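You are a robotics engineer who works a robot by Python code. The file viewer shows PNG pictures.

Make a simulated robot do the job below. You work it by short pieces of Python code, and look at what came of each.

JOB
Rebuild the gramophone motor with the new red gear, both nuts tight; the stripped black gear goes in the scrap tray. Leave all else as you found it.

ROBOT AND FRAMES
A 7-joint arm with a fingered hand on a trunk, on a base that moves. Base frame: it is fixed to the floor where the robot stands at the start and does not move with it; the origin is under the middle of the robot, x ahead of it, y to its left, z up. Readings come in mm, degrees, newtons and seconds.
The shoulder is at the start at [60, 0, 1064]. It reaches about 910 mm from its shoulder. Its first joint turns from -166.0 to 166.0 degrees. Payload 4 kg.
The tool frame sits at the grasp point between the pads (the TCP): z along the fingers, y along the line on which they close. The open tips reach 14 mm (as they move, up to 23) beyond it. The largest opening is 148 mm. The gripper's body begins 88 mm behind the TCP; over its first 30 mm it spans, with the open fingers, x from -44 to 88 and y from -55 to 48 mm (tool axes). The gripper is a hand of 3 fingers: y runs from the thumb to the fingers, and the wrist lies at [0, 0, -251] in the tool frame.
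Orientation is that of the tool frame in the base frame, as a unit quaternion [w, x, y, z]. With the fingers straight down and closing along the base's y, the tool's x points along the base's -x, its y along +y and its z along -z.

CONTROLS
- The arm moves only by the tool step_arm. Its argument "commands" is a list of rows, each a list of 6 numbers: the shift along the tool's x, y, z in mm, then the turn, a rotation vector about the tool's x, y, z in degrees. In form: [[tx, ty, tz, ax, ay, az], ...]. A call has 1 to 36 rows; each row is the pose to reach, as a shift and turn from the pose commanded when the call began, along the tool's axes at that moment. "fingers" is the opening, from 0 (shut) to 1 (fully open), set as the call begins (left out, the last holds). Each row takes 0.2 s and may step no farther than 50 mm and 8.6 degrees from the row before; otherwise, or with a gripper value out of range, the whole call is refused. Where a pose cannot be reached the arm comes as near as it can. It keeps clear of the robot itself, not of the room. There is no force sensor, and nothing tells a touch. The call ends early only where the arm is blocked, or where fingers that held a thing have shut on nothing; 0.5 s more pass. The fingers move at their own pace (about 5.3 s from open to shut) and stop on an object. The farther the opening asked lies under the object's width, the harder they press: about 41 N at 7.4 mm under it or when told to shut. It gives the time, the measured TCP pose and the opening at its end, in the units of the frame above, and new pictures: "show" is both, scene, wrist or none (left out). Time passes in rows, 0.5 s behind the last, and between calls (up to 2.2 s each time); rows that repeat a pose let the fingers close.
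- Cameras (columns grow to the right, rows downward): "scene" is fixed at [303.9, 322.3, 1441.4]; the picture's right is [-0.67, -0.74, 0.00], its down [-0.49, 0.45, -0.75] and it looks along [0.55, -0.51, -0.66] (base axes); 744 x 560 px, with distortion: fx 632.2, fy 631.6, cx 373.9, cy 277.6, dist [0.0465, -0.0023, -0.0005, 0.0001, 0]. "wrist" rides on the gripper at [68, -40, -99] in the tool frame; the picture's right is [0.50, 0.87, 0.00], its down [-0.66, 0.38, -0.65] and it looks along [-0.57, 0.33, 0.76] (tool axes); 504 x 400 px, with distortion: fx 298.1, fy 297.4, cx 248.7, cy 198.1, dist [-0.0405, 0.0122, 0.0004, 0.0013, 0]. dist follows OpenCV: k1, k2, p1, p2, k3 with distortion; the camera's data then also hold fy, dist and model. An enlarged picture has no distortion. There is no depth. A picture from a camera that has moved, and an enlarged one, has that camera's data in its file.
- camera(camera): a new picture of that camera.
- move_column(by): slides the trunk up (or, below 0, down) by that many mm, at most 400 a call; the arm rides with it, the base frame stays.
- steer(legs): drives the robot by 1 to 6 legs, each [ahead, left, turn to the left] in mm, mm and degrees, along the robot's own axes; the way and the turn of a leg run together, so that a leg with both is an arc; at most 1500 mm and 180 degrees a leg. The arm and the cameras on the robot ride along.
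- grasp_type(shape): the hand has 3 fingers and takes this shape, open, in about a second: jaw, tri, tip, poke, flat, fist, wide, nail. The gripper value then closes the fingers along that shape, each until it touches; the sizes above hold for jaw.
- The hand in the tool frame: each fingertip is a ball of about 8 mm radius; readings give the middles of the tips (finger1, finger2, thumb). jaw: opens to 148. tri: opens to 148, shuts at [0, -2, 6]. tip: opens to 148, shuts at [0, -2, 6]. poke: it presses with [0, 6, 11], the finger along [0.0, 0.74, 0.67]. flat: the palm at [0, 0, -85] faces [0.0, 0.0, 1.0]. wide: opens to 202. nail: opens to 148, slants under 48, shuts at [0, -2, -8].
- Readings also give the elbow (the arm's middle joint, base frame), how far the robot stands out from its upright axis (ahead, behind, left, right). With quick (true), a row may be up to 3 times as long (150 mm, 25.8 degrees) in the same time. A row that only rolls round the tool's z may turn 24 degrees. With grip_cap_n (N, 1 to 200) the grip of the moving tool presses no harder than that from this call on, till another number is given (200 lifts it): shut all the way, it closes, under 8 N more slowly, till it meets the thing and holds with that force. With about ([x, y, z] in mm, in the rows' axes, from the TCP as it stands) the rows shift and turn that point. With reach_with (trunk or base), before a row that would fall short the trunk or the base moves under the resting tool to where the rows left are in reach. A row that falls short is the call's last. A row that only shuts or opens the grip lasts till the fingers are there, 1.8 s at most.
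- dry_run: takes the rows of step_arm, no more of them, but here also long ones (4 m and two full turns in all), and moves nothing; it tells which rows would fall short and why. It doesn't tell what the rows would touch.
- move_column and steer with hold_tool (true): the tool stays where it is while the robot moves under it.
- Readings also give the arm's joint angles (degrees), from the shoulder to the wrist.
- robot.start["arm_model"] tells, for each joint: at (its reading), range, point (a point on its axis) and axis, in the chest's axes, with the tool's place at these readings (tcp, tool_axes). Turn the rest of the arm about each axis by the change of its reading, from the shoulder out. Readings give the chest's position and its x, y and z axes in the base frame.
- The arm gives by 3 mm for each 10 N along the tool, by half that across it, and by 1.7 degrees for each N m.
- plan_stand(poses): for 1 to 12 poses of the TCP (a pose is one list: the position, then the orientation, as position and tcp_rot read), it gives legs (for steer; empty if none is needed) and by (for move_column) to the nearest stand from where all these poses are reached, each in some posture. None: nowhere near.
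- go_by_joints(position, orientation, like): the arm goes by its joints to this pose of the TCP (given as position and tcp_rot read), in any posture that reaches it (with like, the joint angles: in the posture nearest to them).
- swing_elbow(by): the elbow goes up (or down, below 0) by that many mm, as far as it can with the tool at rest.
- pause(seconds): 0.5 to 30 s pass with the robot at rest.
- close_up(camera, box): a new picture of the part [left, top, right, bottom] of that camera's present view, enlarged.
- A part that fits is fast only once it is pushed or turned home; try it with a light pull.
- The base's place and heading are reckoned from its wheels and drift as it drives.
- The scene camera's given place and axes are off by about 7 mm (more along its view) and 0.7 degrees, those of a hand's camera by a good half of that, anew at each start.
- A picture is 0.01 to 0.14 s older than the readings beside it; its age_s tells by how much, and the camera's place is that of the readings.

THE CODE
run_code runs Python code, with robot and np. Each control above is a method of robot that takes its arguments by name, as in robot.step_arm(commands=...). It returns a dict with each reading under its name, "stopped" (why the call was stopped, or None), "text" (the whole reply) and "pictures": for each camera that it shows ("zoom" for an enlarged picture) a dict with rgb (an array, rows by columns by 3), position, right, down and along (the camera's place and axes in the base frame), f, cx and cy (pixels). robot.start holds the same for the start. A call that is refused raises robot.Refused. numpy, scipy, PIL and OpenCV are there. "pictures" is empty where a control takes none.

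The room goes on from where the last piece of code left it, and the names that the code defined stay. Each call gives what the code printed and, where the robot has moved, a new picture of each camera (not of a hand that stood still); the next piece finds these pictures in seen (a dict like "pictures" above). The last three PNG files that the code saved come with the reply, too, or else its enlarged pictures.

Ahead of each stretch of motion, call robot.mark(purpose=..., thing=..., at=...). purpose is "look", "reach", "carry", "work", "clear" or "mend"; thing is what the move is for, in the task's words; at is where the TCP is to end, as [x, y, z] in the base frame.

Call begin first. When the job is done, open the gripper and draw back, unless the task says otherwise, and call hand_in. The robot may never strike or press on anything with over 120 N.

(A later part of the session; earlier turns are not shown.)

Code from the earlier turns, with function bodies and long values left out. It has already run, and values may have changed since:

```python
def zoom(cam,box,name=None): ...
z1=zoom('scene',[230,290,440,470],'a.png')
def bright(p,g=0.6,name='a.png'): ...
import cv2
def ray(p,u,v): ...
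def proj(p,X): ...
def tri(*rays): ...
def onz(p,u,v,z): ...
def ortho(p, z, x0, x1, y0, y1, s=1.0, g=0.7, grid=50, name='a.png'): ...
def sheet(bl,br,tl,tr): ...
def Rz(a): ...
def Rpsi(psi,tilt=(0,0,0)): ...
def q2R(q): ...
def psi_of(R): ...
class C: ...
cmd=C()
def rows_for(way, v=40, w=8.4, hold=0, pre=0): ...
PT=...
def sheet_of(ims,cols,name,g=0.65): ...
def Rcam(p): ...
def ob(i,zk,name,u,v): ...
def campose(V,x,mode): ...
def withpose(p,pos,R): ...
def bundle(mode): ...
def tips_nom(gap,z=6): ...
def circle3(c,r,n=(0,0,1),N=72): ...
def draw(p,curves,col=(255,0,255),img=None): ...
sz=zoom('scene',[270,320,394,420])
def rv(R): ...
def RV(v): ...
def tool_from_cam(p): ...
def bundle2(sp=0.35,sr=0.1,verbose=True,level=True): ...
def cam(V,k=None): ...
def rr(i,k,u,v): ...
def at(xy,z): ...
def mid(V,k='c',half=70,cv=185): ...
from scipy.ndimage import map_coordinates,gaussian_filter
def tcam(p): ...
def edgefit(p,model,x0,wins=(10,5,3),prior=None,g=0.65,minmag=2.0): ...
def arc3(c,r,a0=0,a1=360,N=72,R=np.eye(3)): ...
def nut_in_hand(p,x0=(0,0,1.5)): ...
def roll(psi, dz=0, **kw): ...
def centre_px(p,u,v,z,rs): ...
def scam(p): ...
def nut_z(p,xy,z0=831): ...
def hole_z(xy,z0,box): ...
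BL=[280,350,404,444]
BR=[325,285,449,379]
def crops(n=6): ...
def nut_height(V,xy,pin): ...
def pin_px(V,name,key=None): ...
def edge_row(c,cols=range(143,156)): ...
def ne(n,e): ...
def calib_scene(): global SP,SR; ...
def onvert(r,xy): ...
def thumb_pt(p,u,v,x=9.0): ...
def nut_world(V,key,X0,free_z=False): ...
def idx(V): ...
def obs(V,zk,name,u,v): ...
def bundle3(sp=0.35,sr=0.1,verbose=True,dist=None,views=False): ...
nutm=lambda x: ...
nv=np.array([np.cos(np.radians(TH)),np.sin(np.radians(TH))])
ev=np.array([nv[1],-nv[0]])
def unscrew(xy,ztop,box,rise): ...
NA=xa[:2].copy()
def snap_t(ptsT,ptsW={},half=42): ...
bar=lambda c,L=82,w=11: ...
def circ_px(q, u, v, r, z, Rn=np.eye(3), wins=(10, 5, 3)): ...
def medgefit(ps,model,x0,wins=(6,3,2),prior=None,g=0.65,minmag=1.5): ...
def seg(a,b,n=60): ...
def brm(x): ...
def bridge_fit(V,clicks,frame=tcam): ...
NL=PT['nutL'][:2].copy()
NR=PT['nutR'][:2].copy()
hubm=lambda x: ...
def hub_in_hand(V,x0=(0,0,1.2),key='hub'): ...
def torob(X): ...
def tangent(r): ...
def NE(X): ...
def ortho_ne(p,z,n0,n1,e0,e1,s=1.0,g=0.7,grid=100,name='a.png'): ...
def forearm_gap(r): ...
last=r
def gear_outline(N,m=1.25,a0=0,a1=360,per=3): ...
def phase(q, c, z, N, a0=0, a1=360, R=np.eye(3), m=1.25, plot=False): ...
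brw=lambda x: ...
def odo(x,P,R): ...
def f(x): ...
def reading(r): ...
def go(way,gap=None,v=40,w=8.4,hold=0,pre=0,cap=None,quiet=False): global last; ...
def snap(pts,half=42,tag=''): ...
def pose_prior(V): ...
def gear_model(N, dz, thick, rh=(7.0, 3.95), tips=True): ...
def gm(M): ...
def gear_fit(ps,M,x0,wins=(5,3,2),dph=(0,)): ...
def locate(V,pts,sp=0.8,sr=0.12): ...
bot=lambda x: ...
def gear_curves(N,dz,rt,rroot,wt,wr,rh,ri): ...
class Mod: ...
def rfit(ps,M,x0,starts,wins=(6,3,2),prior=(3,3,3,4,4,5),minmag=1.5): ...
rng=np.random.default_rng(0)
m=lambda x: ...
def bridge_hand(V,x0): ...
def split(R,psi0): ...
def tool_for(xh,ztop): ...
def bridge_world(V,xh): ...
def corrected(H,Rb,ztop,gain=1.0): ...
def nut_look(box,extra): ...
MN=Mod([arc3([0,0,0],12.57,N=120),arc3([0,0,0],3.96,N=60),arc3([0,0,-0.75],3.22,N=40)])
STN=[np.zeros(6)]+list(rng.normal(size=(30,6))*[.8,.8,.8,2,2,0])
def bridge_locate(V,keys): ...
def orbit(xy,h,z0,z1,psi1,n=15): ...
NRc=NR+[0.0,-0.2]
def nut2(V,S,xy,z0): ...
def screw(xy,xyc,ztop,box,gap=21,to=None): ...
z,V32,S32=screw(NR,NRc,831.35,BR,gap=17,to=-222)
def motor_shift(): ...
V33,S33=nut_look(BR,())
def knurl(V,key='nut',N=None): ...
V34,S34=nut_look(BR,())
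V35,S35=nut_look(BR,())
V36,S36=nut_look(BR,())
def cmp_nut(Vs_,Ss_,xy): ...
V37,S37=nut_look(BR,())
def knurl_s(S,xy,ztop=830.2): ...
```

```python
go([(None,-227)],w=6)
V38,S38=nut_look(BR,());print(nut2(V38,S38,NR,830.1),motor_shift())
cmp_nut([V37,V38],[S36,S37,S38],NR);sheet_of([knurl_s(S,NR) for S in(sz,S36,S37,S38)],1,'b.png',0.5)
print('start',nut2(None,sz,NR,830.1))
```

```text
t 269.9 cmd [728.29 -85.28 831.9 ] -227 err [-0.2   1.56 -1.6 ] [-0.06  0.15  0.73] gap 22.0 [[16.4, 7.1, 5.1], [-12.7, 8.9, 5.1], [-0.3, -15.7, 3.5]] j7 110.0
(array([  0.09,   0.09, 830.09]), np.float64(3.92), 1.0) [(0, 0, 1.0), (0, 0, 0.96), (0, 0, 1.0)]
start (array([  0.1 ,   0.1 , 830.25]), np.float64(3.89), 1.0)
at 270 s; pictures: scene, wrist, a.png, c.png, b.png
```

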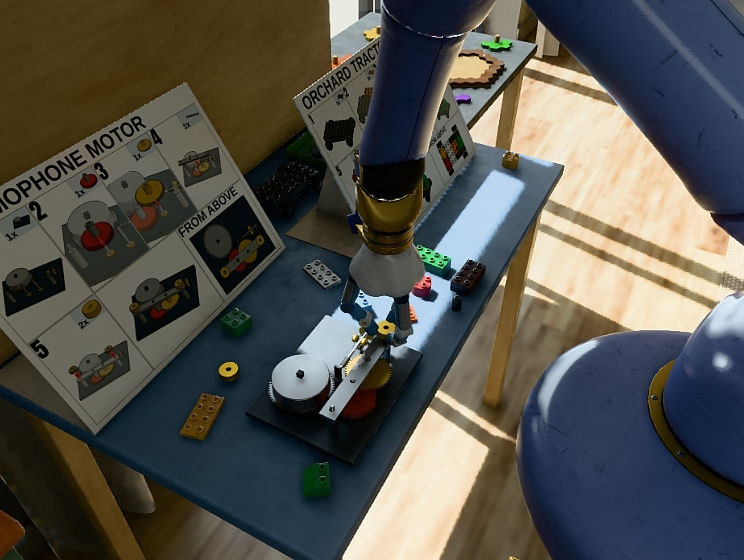

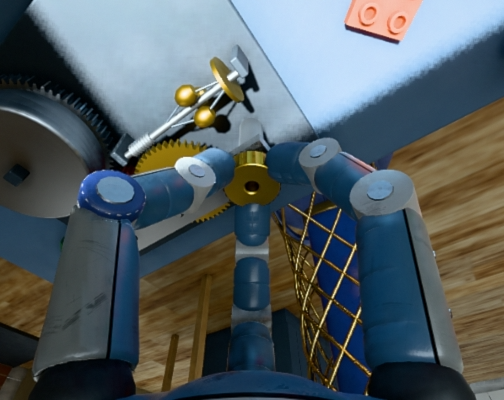

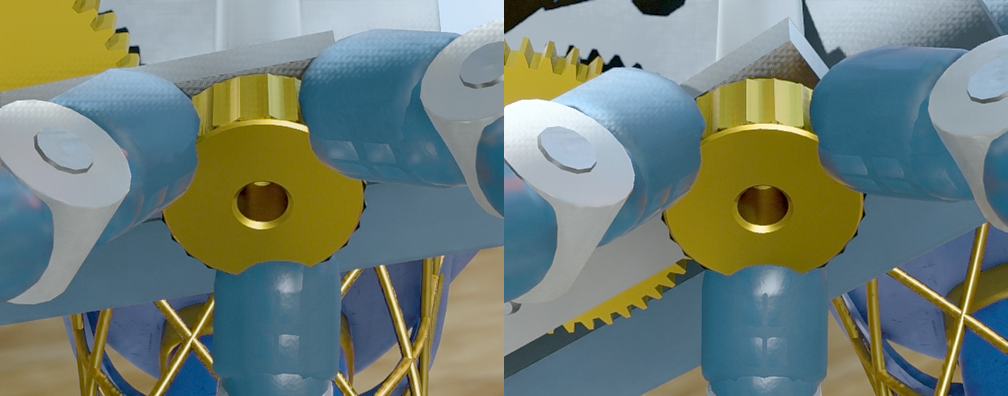

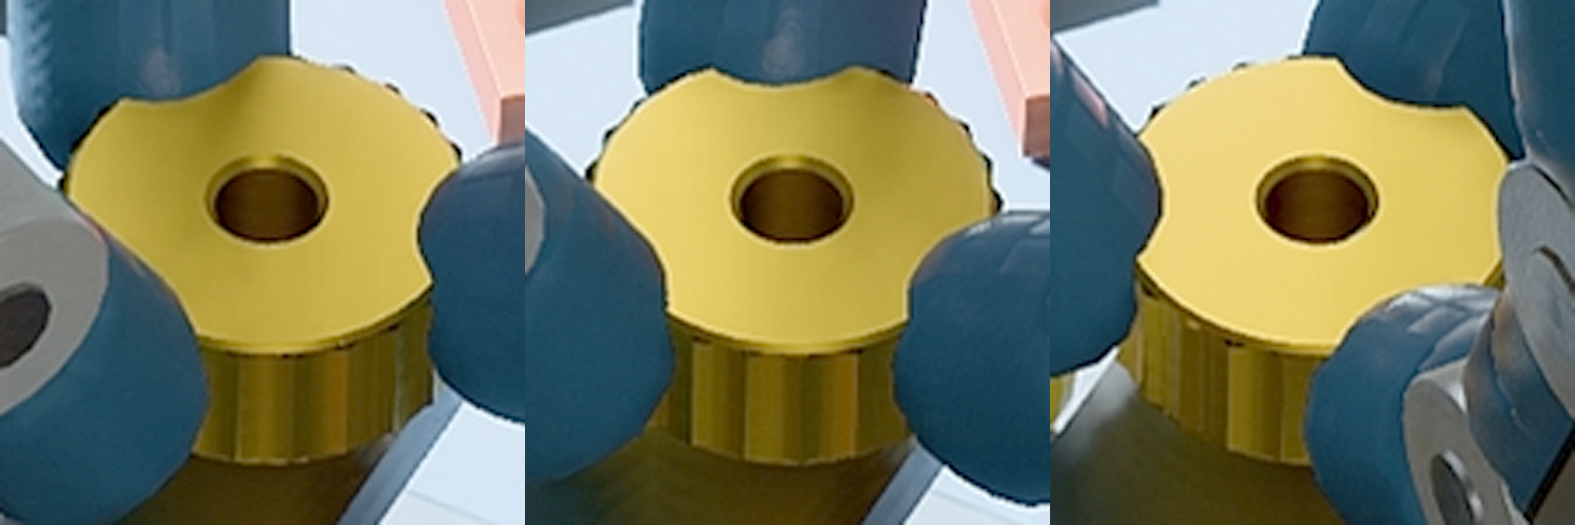

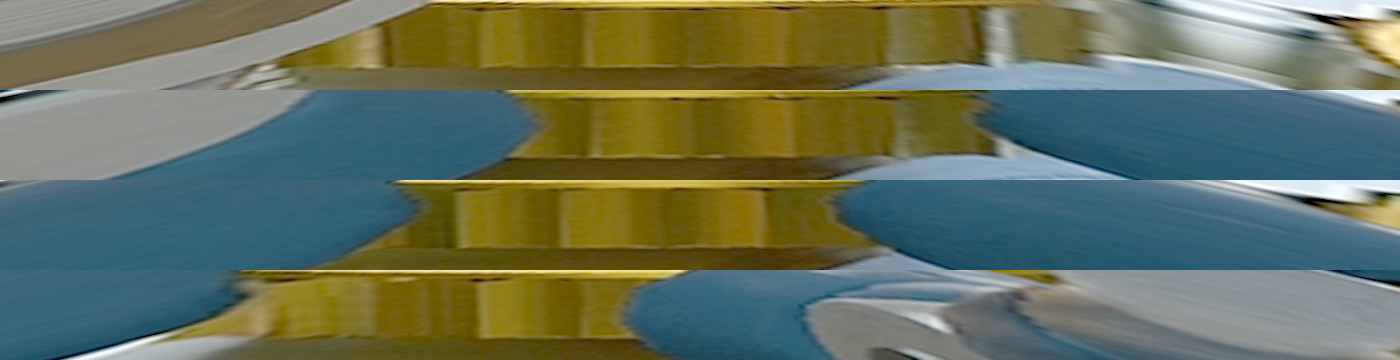

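```python
def yaw_errs(V):
    o=V.get('odo',np.zeros(3));Pc,Rc=odo(o,*tool_from_cam(V['full']));Pm,Rm=odo(o,V['meas'],V['Rm'])
    return np.round([rv(Rm@V['R'].T)[2],rv(Rc@V['R'].T)[2]],2),np.round((Pc+Pm)/2-V['p'],2)
for V in(V32,V33,V34,V35,V36,V37,V38): print(V['psi'],*yaw_errs(V))
go([(None,-239)],w=4)
V39,S39=nut_look(BR,());print(nut2(V39,S39,NR,830.1),motor_shift(),yaw_errs(V39))
cmp_nut([V38,V39],[S37,S38,S39],NR);sheet_of([knurl_s(S,NR) for S in(sz,S37,S38,S39)],1,'b.png',0.5)
```

```text
-222 [0.2  0.15] [ 0.61  0.11 -1.15]
-274 [-0.02 -0.09] [ 1.25 -0.13 -0.45]
-296 [-0.11 -0.06] [ 0.56  0.62 -1.86]
-165 [-0.26 -0.3 ] [-0.01  0.81 -1.38]
-187 [0.15 0.09] [-2.42  0.36 -1.77]
-203 [0.08 0.12] [-1.43  1.04 -2.19]
-227 [0.73 0.73] [-0.5   0.99 -1.24]
t 271.0 cmd [728.29 -85.28 831.9 ] -239 err [-0.1   1.66 -1.5 ] [-0.1   0.06  1.24] gap 22.0 [[16.4, 7.1, 5.1], [-12.7, 8.9, 5.1], [-0.3, -15.7, 3.5]] j7 119.7
(array([  0.08,   0.09, 830.07]), np.float64(3.91), 0.82) [(0, 0, 1.0), (0, 0, 0.96), (0, 0, 1.0)] (array([1.24, 1.17]), array([ 0.03,  1.24, -2.19]))
at 271 s; pictures: scene, wrist, a.png, c.png, b.png
```

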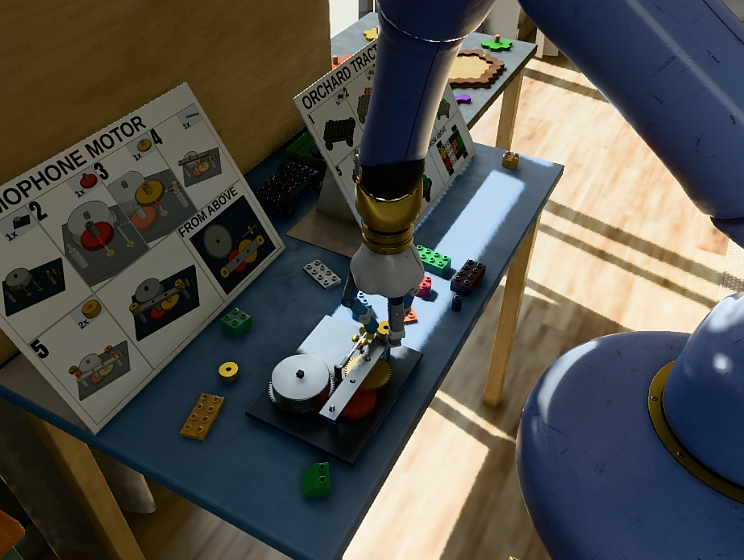

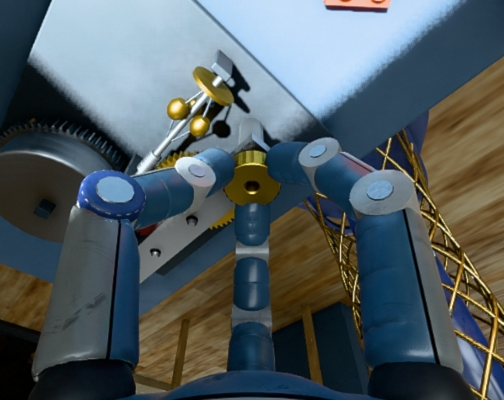

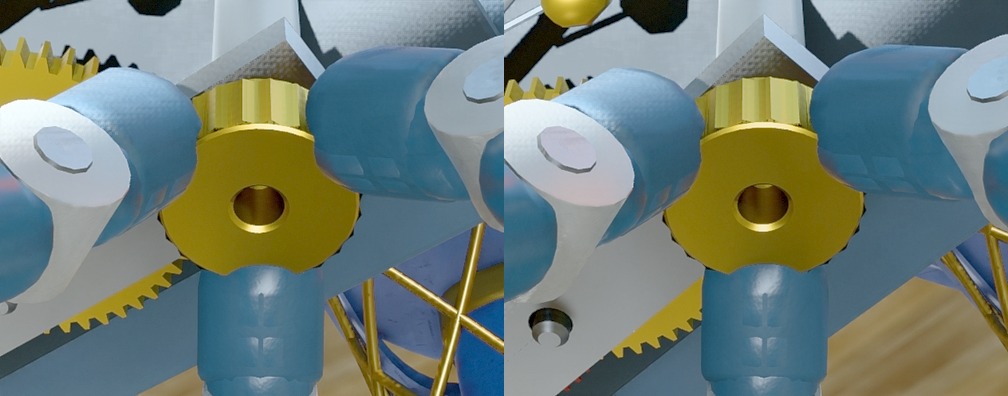

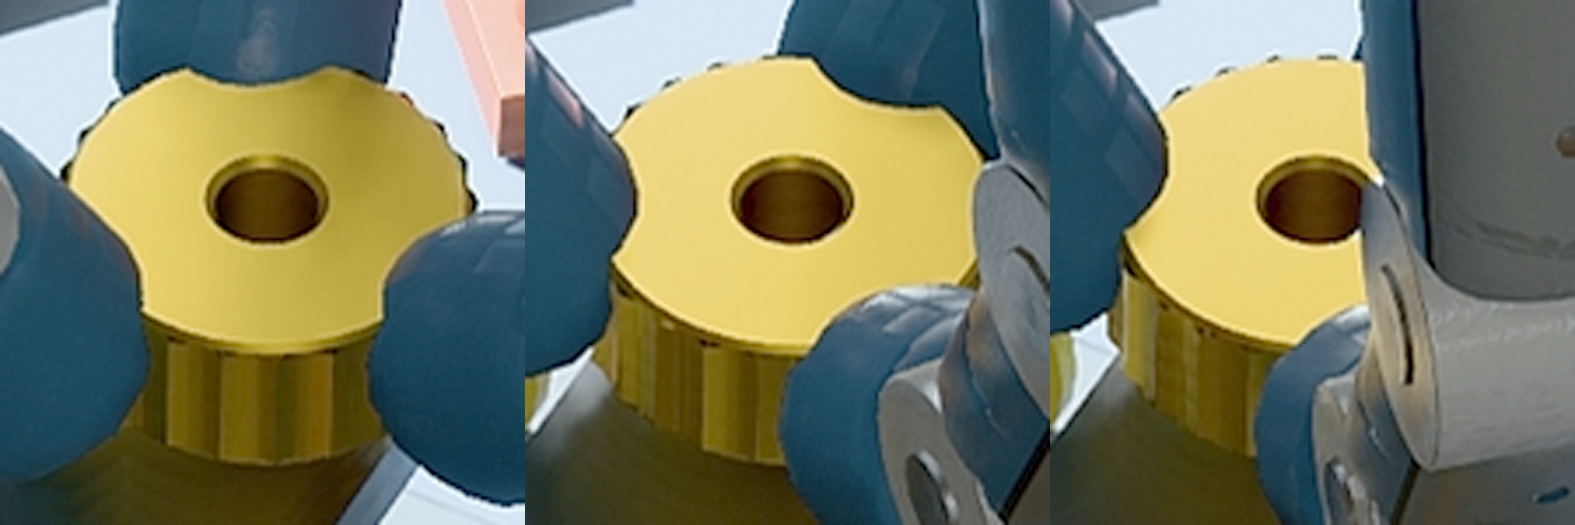

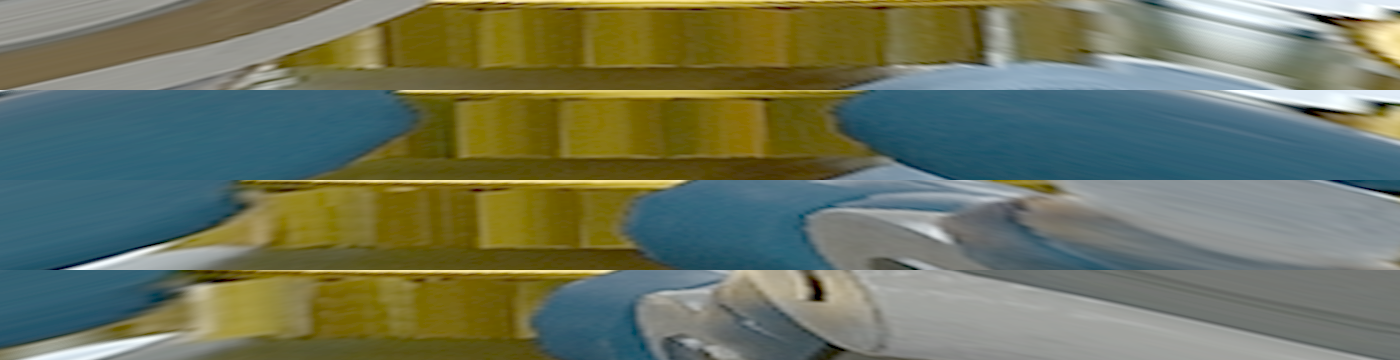

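```python
robot.mark(purpose='clear',thing='right nut',at=at(NR,858))
go([(at(NRc,858),None,13)],gap=37,pre=1)
S40=zoom('scene',BR)
robot.mark(purpose='reach',thing='left nut',at=at(NA,777))
go([(at(NRc+[8,14],866),-222),(at(NA-[50,35],862),-20),(at(NA-[8,4],840),28),(at(NA,803),49)],w=8.5)
V41=snap({'nut':at(NA,775.5)});xa,sc,im=nut_world(V41,'nut',at(NA,775.5),True);e_=pose_prior(V41)[0]-V41['p'];print(xa,sc,e_,xa-e_)
S41=zoom('scene',BR);print(nut2(None,S41,NR,830.1),motor_shift())
sheet_of([im],1,'a.png');sheet_of([knurl_s(S,NR) for S in(sz,S39,S40,S41)],1,'b.png',0.5);bright(S41,0.55,'c.png')
```

```text
t 273.8 cmd [728.29 -85.28 858.  ] -239 err [-1.2   0.26 -0.1 ] [0.06 0.1  0.21] gap 37.9 [[23.3, 12.9, 4.9], [-23.1, 14.3, 6.7], [0.0, -26.0, 6.3]] j7 122.6
t 281.4 cmd [852.55  90.5  803.  ] 49 err [ 0.43 -0.84 -1.1 ] [-0.3   0.11  0.06] gap 37.9 [[23.3, 12.9, 4.9], [-23.1, 14.3, 6.7], [0.0, -26.0, 6.3]] j7 -90.9
[852.22  87.62 779.55] 0.6111111111111112 [-0.33 -0.19 -0.44] [852.54  87.81 779.99]
(array([  0.08,   0.08, 830.24]), np.float64(3.92), 1.0) [(0, 0, 0.9), (0, 0, 0.96), (0, 0, 1.0)]
at 281 s; pictures: scene, wrist, a.png, b.png, c.png
```

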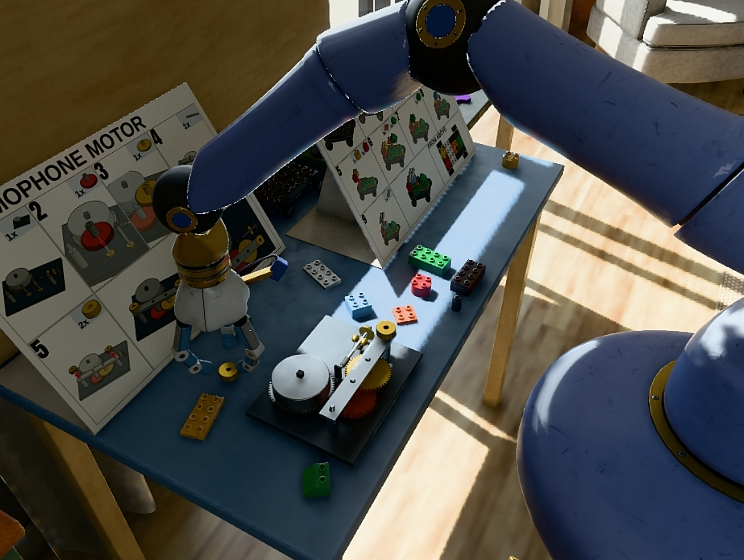

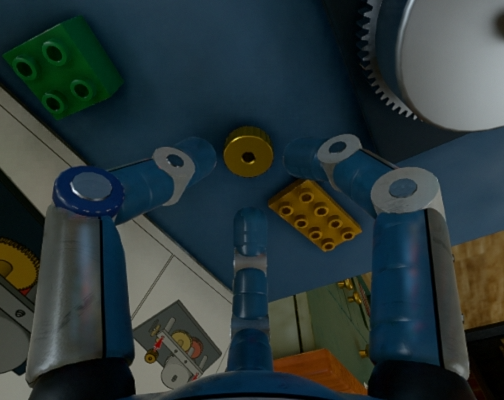

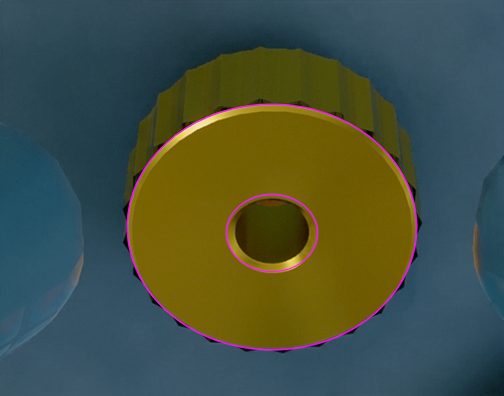

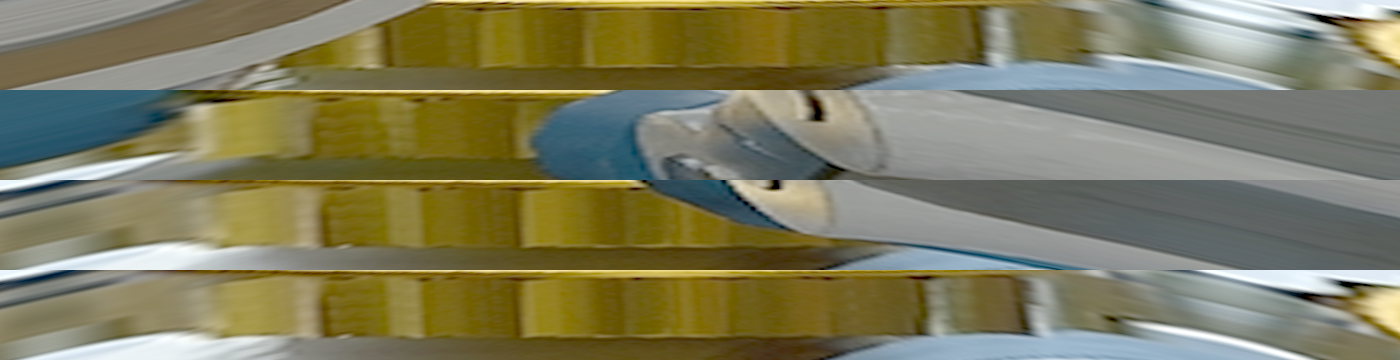

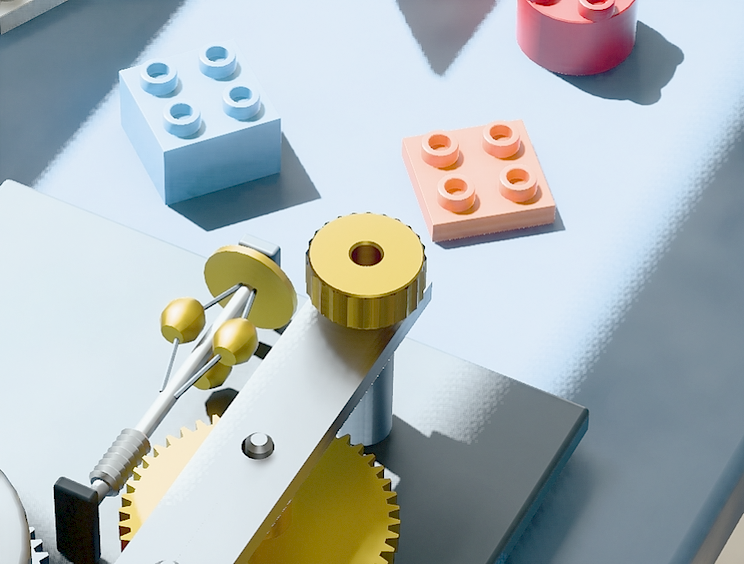

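```python
def edge_at(S,X3,dirv,w=4):
    q=scam(S);im=gaussian_filter((q['rgb']/255.)**1.0*255,(0.6,0.6,0));out=[]
    for X in X3:
        uv=proj(q,X)[0];n=proj(q,np.array(X)+dirv)[0]-uv;L=np.linalg.norm(n);n/=L;s=np.arange(-w,w+.01,0.1)
        pr=np.stack([map_coordinates(im[...,k],[uv[1]+s*n[1],uv[0]+s*n[0]],order=3) for k in range(3)],1)
        g=np.linalg.norm(np.gradient(pr,axis=0),axis=1);j=g.argmax();m=(np.abs(s-s[j])<1.3);out.append((g[m]**2@s[m])/np.sum(g[m]**2)/L)
    return round(float(np.median(out)),3)
szn=zoom('scene',[270,320,394,420]);z1n=zoom('scene',[230,290,440,470])
up=np.array([0,0,1.])
top=arc3(at(NR,830.2),12.6,85,115,12);botm=arc3(at(NR,820.0),13.2,95,120,10);far=arc3(at(NR,830.2),12.9,-35,5,12)
bre=[at(NR-ev*t+nv*11.3,815.3) for t in np.linspace(25,45,10)]
for nm,S in(('start6',sz),('now6',szn),('start3',z1),('now3',z1n),('32',S32),('38',S38),('39',S39),('40',S40),('41',S41)):
    print(nm,nut2(None,S,NR,830.1)[0][2],edge_at(S,top,up),edge_at(S,botm,up),edge_at(S,far,up),'bridge',edge_at(S,bre,up,6))
sheet_of([cv2.resize(S['rgb'][200:350,295:445],None,fx=3.5,fy=3.5,interpolation=cv2.INTER_CUBIC) for S in(S39,S40,S41)],3,'a.png')
sheet_of([cv2.resize(S['rgb'][0:130,614:744],None,fx=5,fy=5,interpolation=cv2.INTER_CUBIC) for S in(sz,szn)],2,'b.png')
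sheet_of([cv2.resize(V['z']['nut']['rgb'][150:290,190:350],None,fx=3,fy=3,interpolation=cv2.INTER_CUBIC) for V in(V32,V33,V34,V35,V36,V37,V38,V39)],3,'c.png')
```

```text
start6 830.25 -0.114 -0.248 0.243 bridge -1.003
now6 830.19 -0.187 -0.314 0.19 bridge 0.227
start3 830.37 -0.15 -0.226 0.054 bridge -0.298
now3 830.32 -0.185 -0.174 -0.069 bridge 0.683
32 830.34 0.025 0.028 -0.039 bridge -0.085
38 830.09 -0.235 -0.249 -0.28 bridge 0.145
39 830.07 -0.239 -0.235 -0.088 bridge 0.155
40 830.16 -0.085 -0.194 0.035 bridge 0.225
41 830.24 -0.085 -0.172 0.037 bridge 0.258
at 281 s; pictures: a.png, b.png, c.png
```

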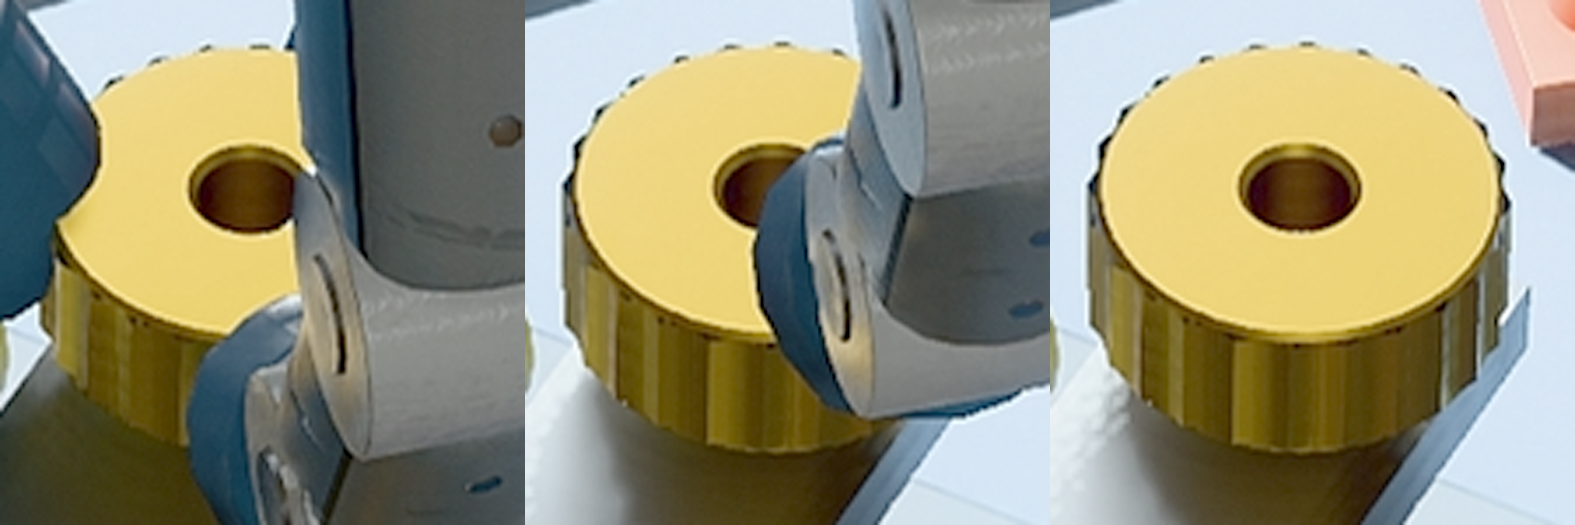

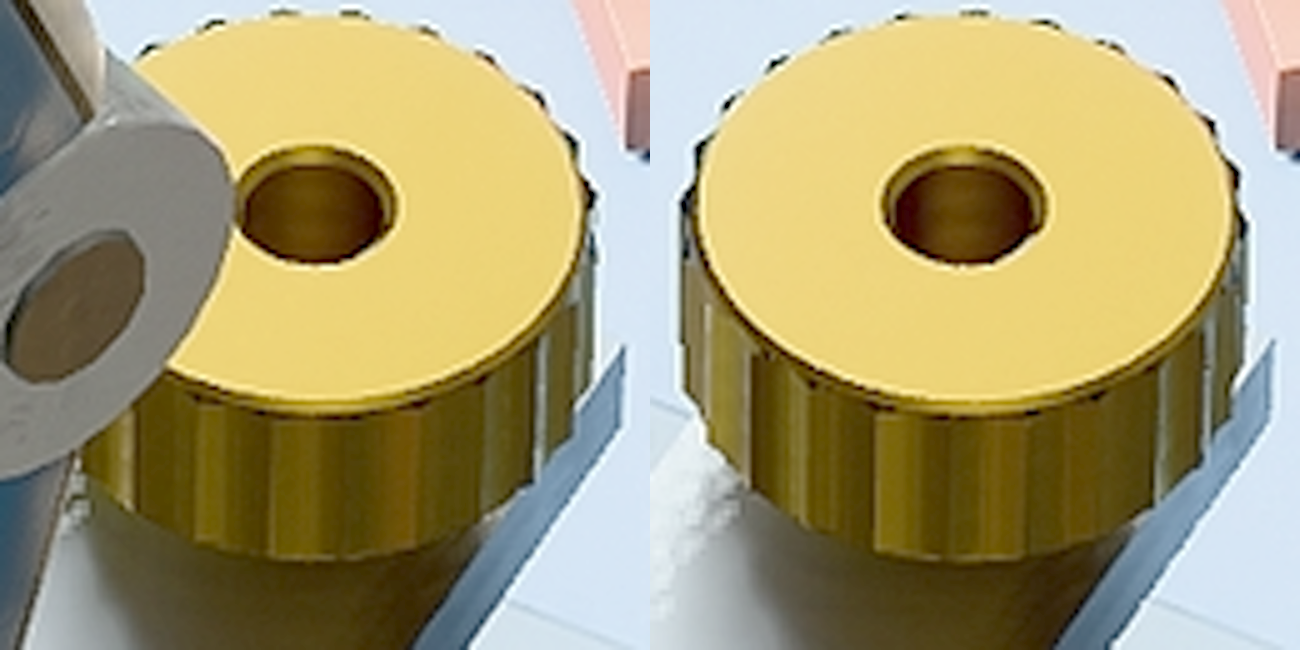

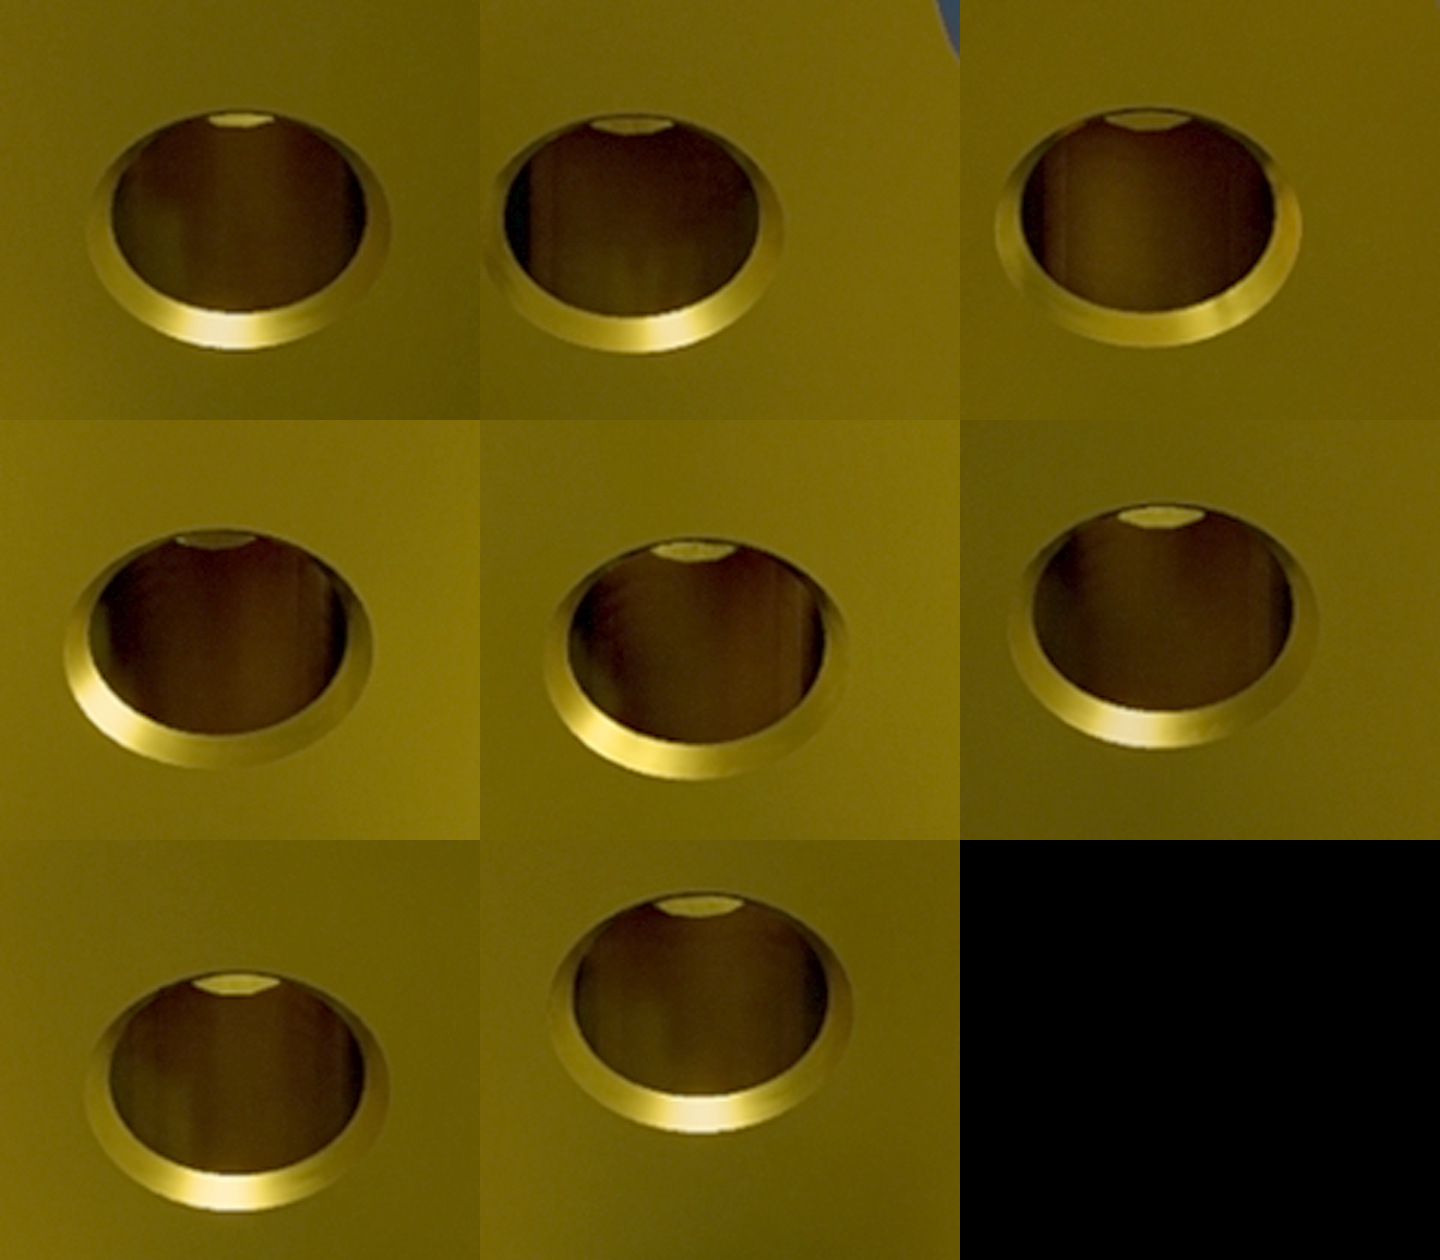

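```python
q=cam(V41,'nut');G=onz(q,*proj(q,xa)[0],775.6)-e_;print(G)
go([(at(G,789),None,14),(at(G,G[2]+1.0),None,6)])
go([(None,None)],gap=0,cap=20)
robot.mark(purpose='carry',thing='left nut',at=at(NL,835))
A1,A0=142,-215
go([(at(G,790),None,6.5),(at(G,828),None,19),(at(G[:2]-[16,5],853),62,30),(at(NL+[14,4],856),A1-8,32),(at(NL,850),A1,16),(at(NL,842),A1,4)])
V42,S42=nut_look(BL,('pinY','pinB'))
sheet_of([draw(cam(V42,k),[PT[k]] if k in PT else []) for k in V42['z']],2,'a.png',0.55);bright(S42,0.55,'b.png');print(list(V42['z']))
print(robot.dry_run(commands=[[0,0,8*i/15,0,0,357*i/15] for i in range(1,16)])['text'])
```

```text
[853.04  90.32 776.04]
t 282.6 cmd [853.04  90.32 777.04] 49 err [ 0.94  1.94 -0.54] [-0.3   0.11 -0.04] gap 37.9 [[23.3, 12.9, 4.9], [-23.1, 14.3, 6.7], [0.0, -26.0, 6.3]] j7 -90.9
t 283.8 cmd [853.04  90.32 777.04] 49 err [ 0.84  1.84 -0.64] [-0.3   0.11 -0.04] gap 22.7 [[15.5, 9.6, 4.3], [-13.9, 8.0, 4.9], [0.1, -18.2, 5.4]] j7 -90.8
t 287.9 cmd [682.02  47.06 842.  ] 142 err [ 0.99 -0.51 -0.2 ] [-0.15 -0.07  0.11] gap 23.6 [[15.5, 9.6, 4.3], [-13.9, 8.0, 4.9], [0.1, -18.2, 5.4]] j7 -149.4
['nut', 'pinY', 'pinB', 'c']
every row is in reach
fingertips at the last pose, as now bent (base frame): [[689.0, 36.0, 829.0], [665.0, 54.0, 829.0], [691.0, 68.0, 829.0]]
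at 288 s; pictures: scene, wrist, a.png, b.png
```

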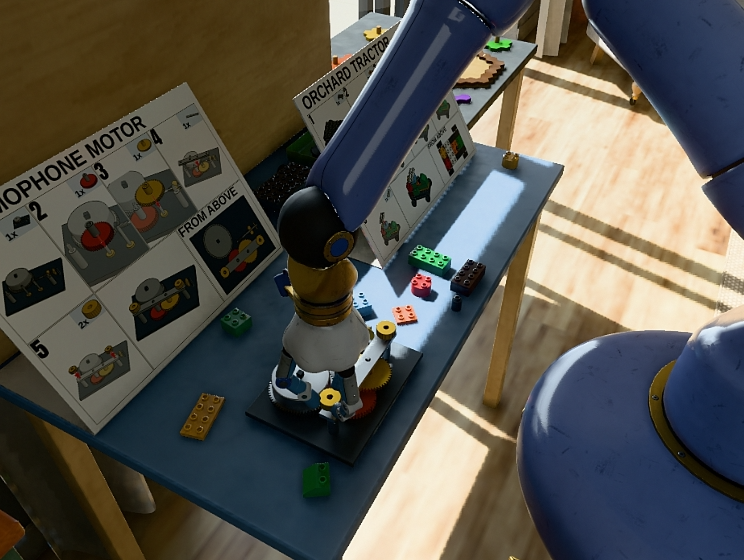

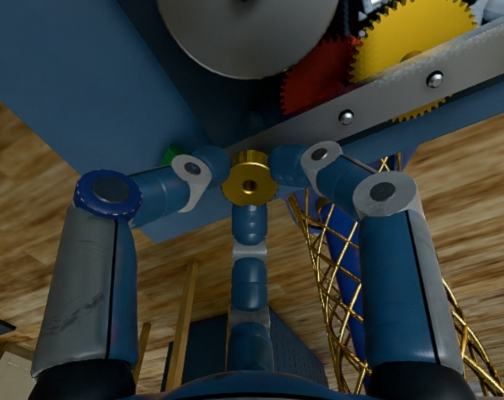

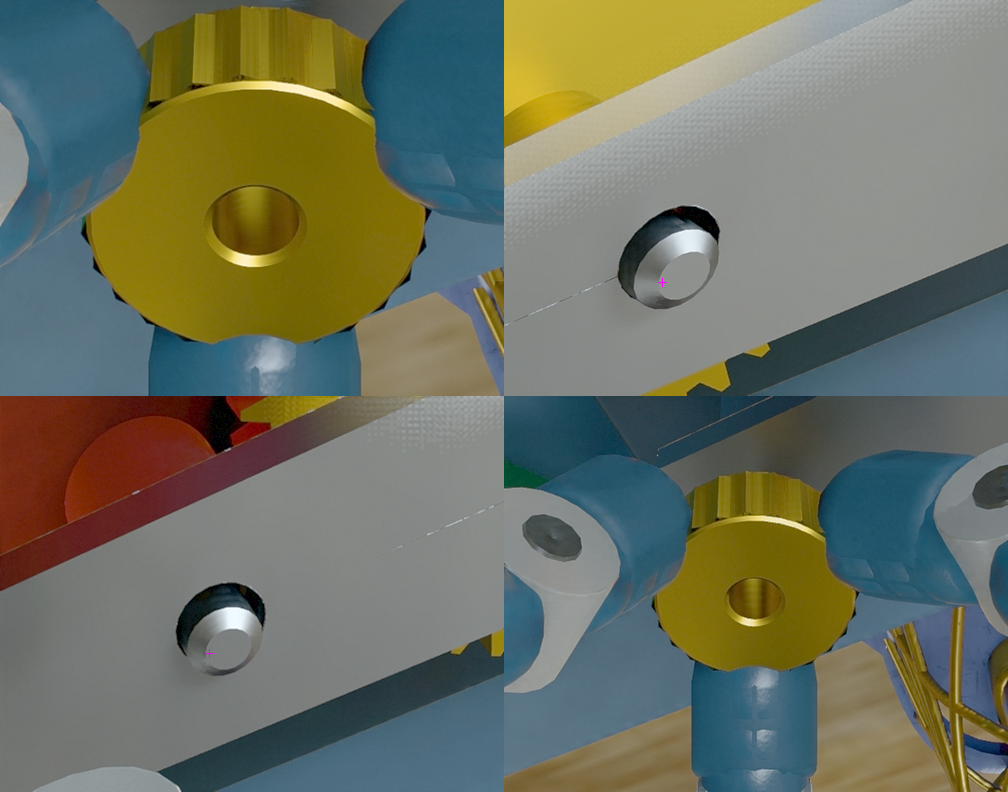

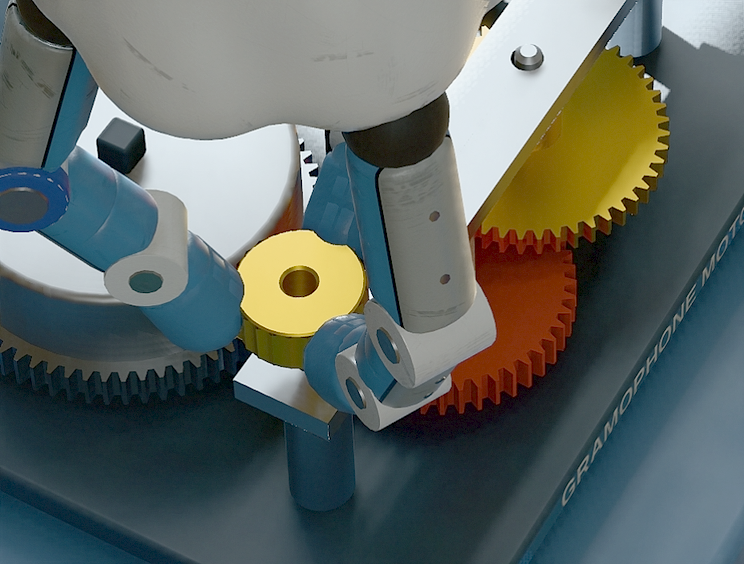

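```python
locate(V42,[('pinY',PT['pinY'],684.5,276,1),('pinB',PT['pinB'],228.5,650,1)],sp=1.0)
P,R=V42['fit']
ow=rfit([cam(V42,'nut'),cam(V42,'c')],MN,[*(P+R@[0,0,1.5]),0,0,0],STN,wins=(8,4,2),prior=(3,3,3,6,6,.1));print('wrist',ow,'in hand',R.T@(ow[0][:3]-P))
uv,r_,sc=circ_px(scam(S42),299,281,4,ow[0][2],wins=(4,2));uw=proj(cam(V42,'nut'),ow[0][:3])[0]
X,e=tri(ray(scam(S42),*uv),ray(cam(V42,'nut'),*uw));print('two cams',X,e,X[:2]-NL,'in hand',R.T@(X-P),r_)
```

```text
tcp-cmd [ 0.12  1.46 -0.55] [-0.16 -0.06  0.01] cost 4.3 [0.21 0.16 0.34]
wrist (array([685.11,  48.  , 843.05,  -0.25,  -1.32,  -0.  ]), 256) in hand [ 2.67 -1.42 -1.6 ]
two cams [683.2   48.31 840.6 ] [0.05, 0.05] [1.18 1.24] in hand [ 0.97 -0.48  0.85] 3.904282716959805
at 288 s; pictures: none, as the robot has not moved
```

```python
h=np.array([0.8,-0.4]);NLc=NL+[0.0,-0.9]
T0=cmd.p[:2]-[1.25,1.2]
go([(at(T0,841),None,2.5),(at(T0,834.4),None,1.6)])
V43,S43=nut_look(BL,());o=nut2(V43,S43,NL,834.3);print(o,'start',nut2(None,z1,NL,830.2))
CR_=[S43]
if abs(o[0][2]-834.25)<0.8 and np.hypot(*o[0][:2])<0.5:
    robot.mark(purpose='work',thing='left nut',at=at(NL,831.5))
    go(orbit(NLc,h,834.4,833.4,A0),w=23.9)
    V44,S44=nut_look(BL,());print(nut2(V44,S44,NL,833.3),motor_shift())
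    sheet_of([V43['z']['c']['rgb'],V44['z']['c']['rgb']],2,'a.png',0.55);bright(S44,0.55,'b.png')
else: bright(S43,0.55,'b.png')
```

```text
t 289.2 cmd [680.77  45.86 834.4 ] 142 err [0.54 0.29 0.2 ] [-0.15 -0.07  0.11] gap 23.6 [[15.5, 9.6, 4.3], [-13.9, 8.0, 4.9], [0.1, -18.2, 5.4]] j7 -148.5
(array([ -0.16,  -0.22, 834.02]), np.float64(3.92), 1.0) start (array([ -0.13,  -0.17, 830.29]), np.float64(3.85), 0.94)
t 292.6 cmd [681.13  46.29 833.4 ] -215.0 err [1.38 0.06 1.3 ] [ 0.14  0.07 -0.13] gap 22.7 [[15.6, 9.1, 4.6], [-15.6, 8.2, 5.4], [0.1, -18.2, 5.4]] j7 115.8
(array([ -0.16,  -0.22, 832.99]), np.float64(3.94), 1.0) [(0, 0, 1.0), (0, 0, 0.92), (0, 0, 1.0)]
at 293 s; pictures: scene, wrist, a.png, b.png
```

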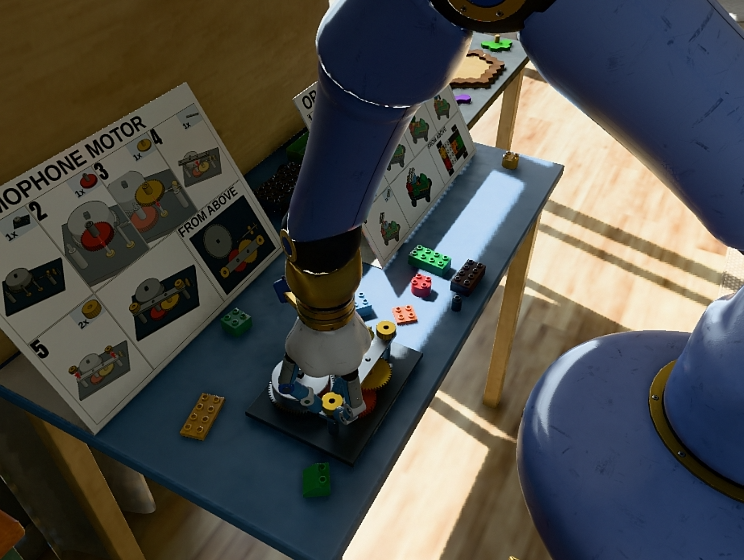

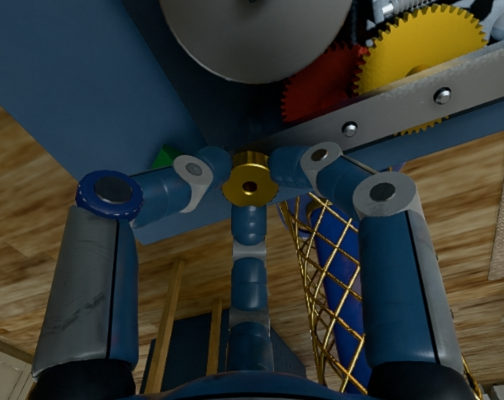

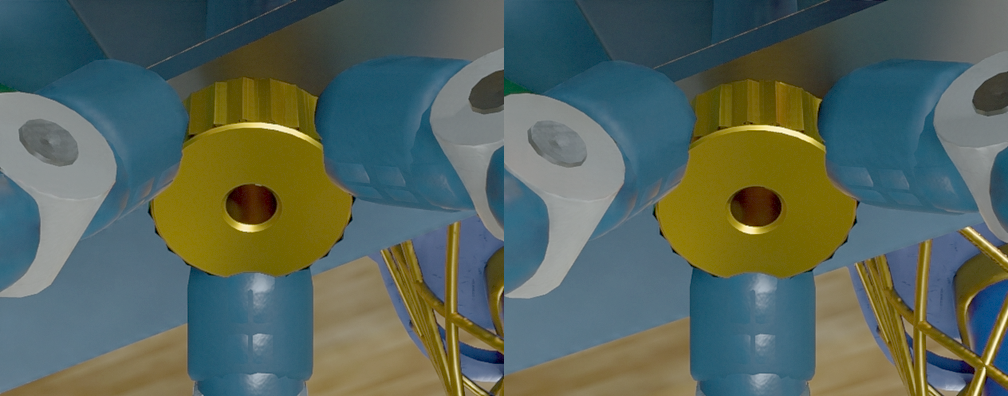

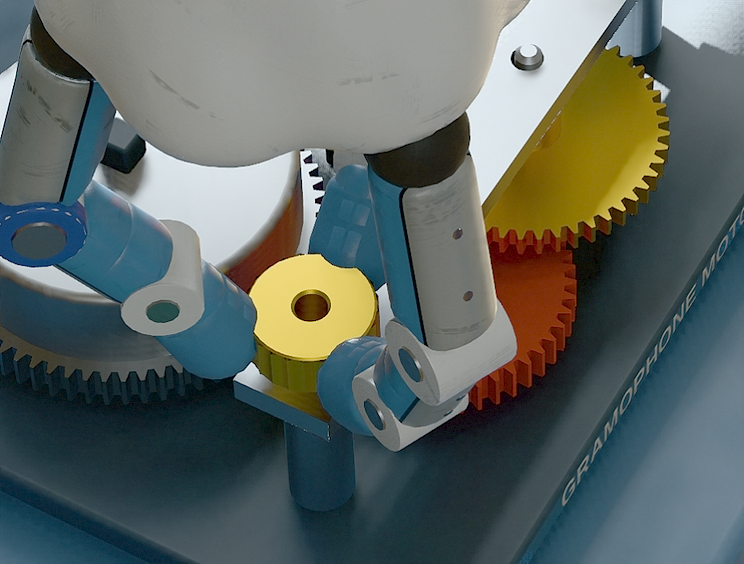

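```python
A1,A0=142,-272;NLc=NL+[-0.3,-0.8]
z,V45,S45=screw(NL,NLc,833.1,BL);print(yaw_errs(V45))
assert abs(z-831.84)<0.3
z,V46,S46=screw(NL,NLc,832.0,BL);print(yaw_errs(V46))
assert abs(z-830.69)<0.3
z,V47,S47=screw(NL,NLc,831.3,BL,gap=14,to=-85);print(yaw_errs(V47),motor_shift())
cmp_nut([V46,V47],[S45,S46,S47],NL)
```

```text
t 302.0 cmd [681.72  46.26 833.35] -272 err [ 0.99  0.19 -0.85] [ 0.08 -0.24  0.09] gap 23.2 [[16.5, 9.3, 5.2], [-15.8, 8.6, 4.4], [0.1, -17.7, 4.1]] j7 161.8
   nut (array([ -0.16,  -0.22, 831.88]), np.float64(3.93), 1.0)
(array([0.09, 0.08]), array([ 0.77,  0.74, -1.98]))
t 312.1 cmd [681.72  46.26 832.25] -272 err [ 1.79  0.19 -1.25] [-0.16  0.    0.09] gap 24.3 [[16.1, 9.0, 5.1], [-16.0, 8.3, 5.8], [-0.1, -17.4, 4.6]] j7 162.3
   nut (array([ -0.16,  -0.21, 830.74]), np.float64(3.92), 1.0)
(array([ 0.09, -0.01]), array([ 0.45, -0.08, -1.9 ]))
t 320.7 cmd [681.72  46.26 832.07] -85 err [ 0.59  0.59 -1.77] [ 0.18 -0.32 -0.19] gap 23.0 [[14.1, 8.6, 5.7], [-14.7, 7.9, 4.5], [0.1, -17.6, 3.6]] j7 30.9
   nut (array([ -0.16,  -0.22, 830.05]), np.float64(3.93), 1.0)
(array([-0.19, -0.1 ]), array([ 0.22,  0.28, -2.  ])) [(0, 0, 1.0), (0, 0, 0.95), (0, 0, 1.0)]
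at 321 s; pictures: scene, wrist, a.png, b.png, c.png
```

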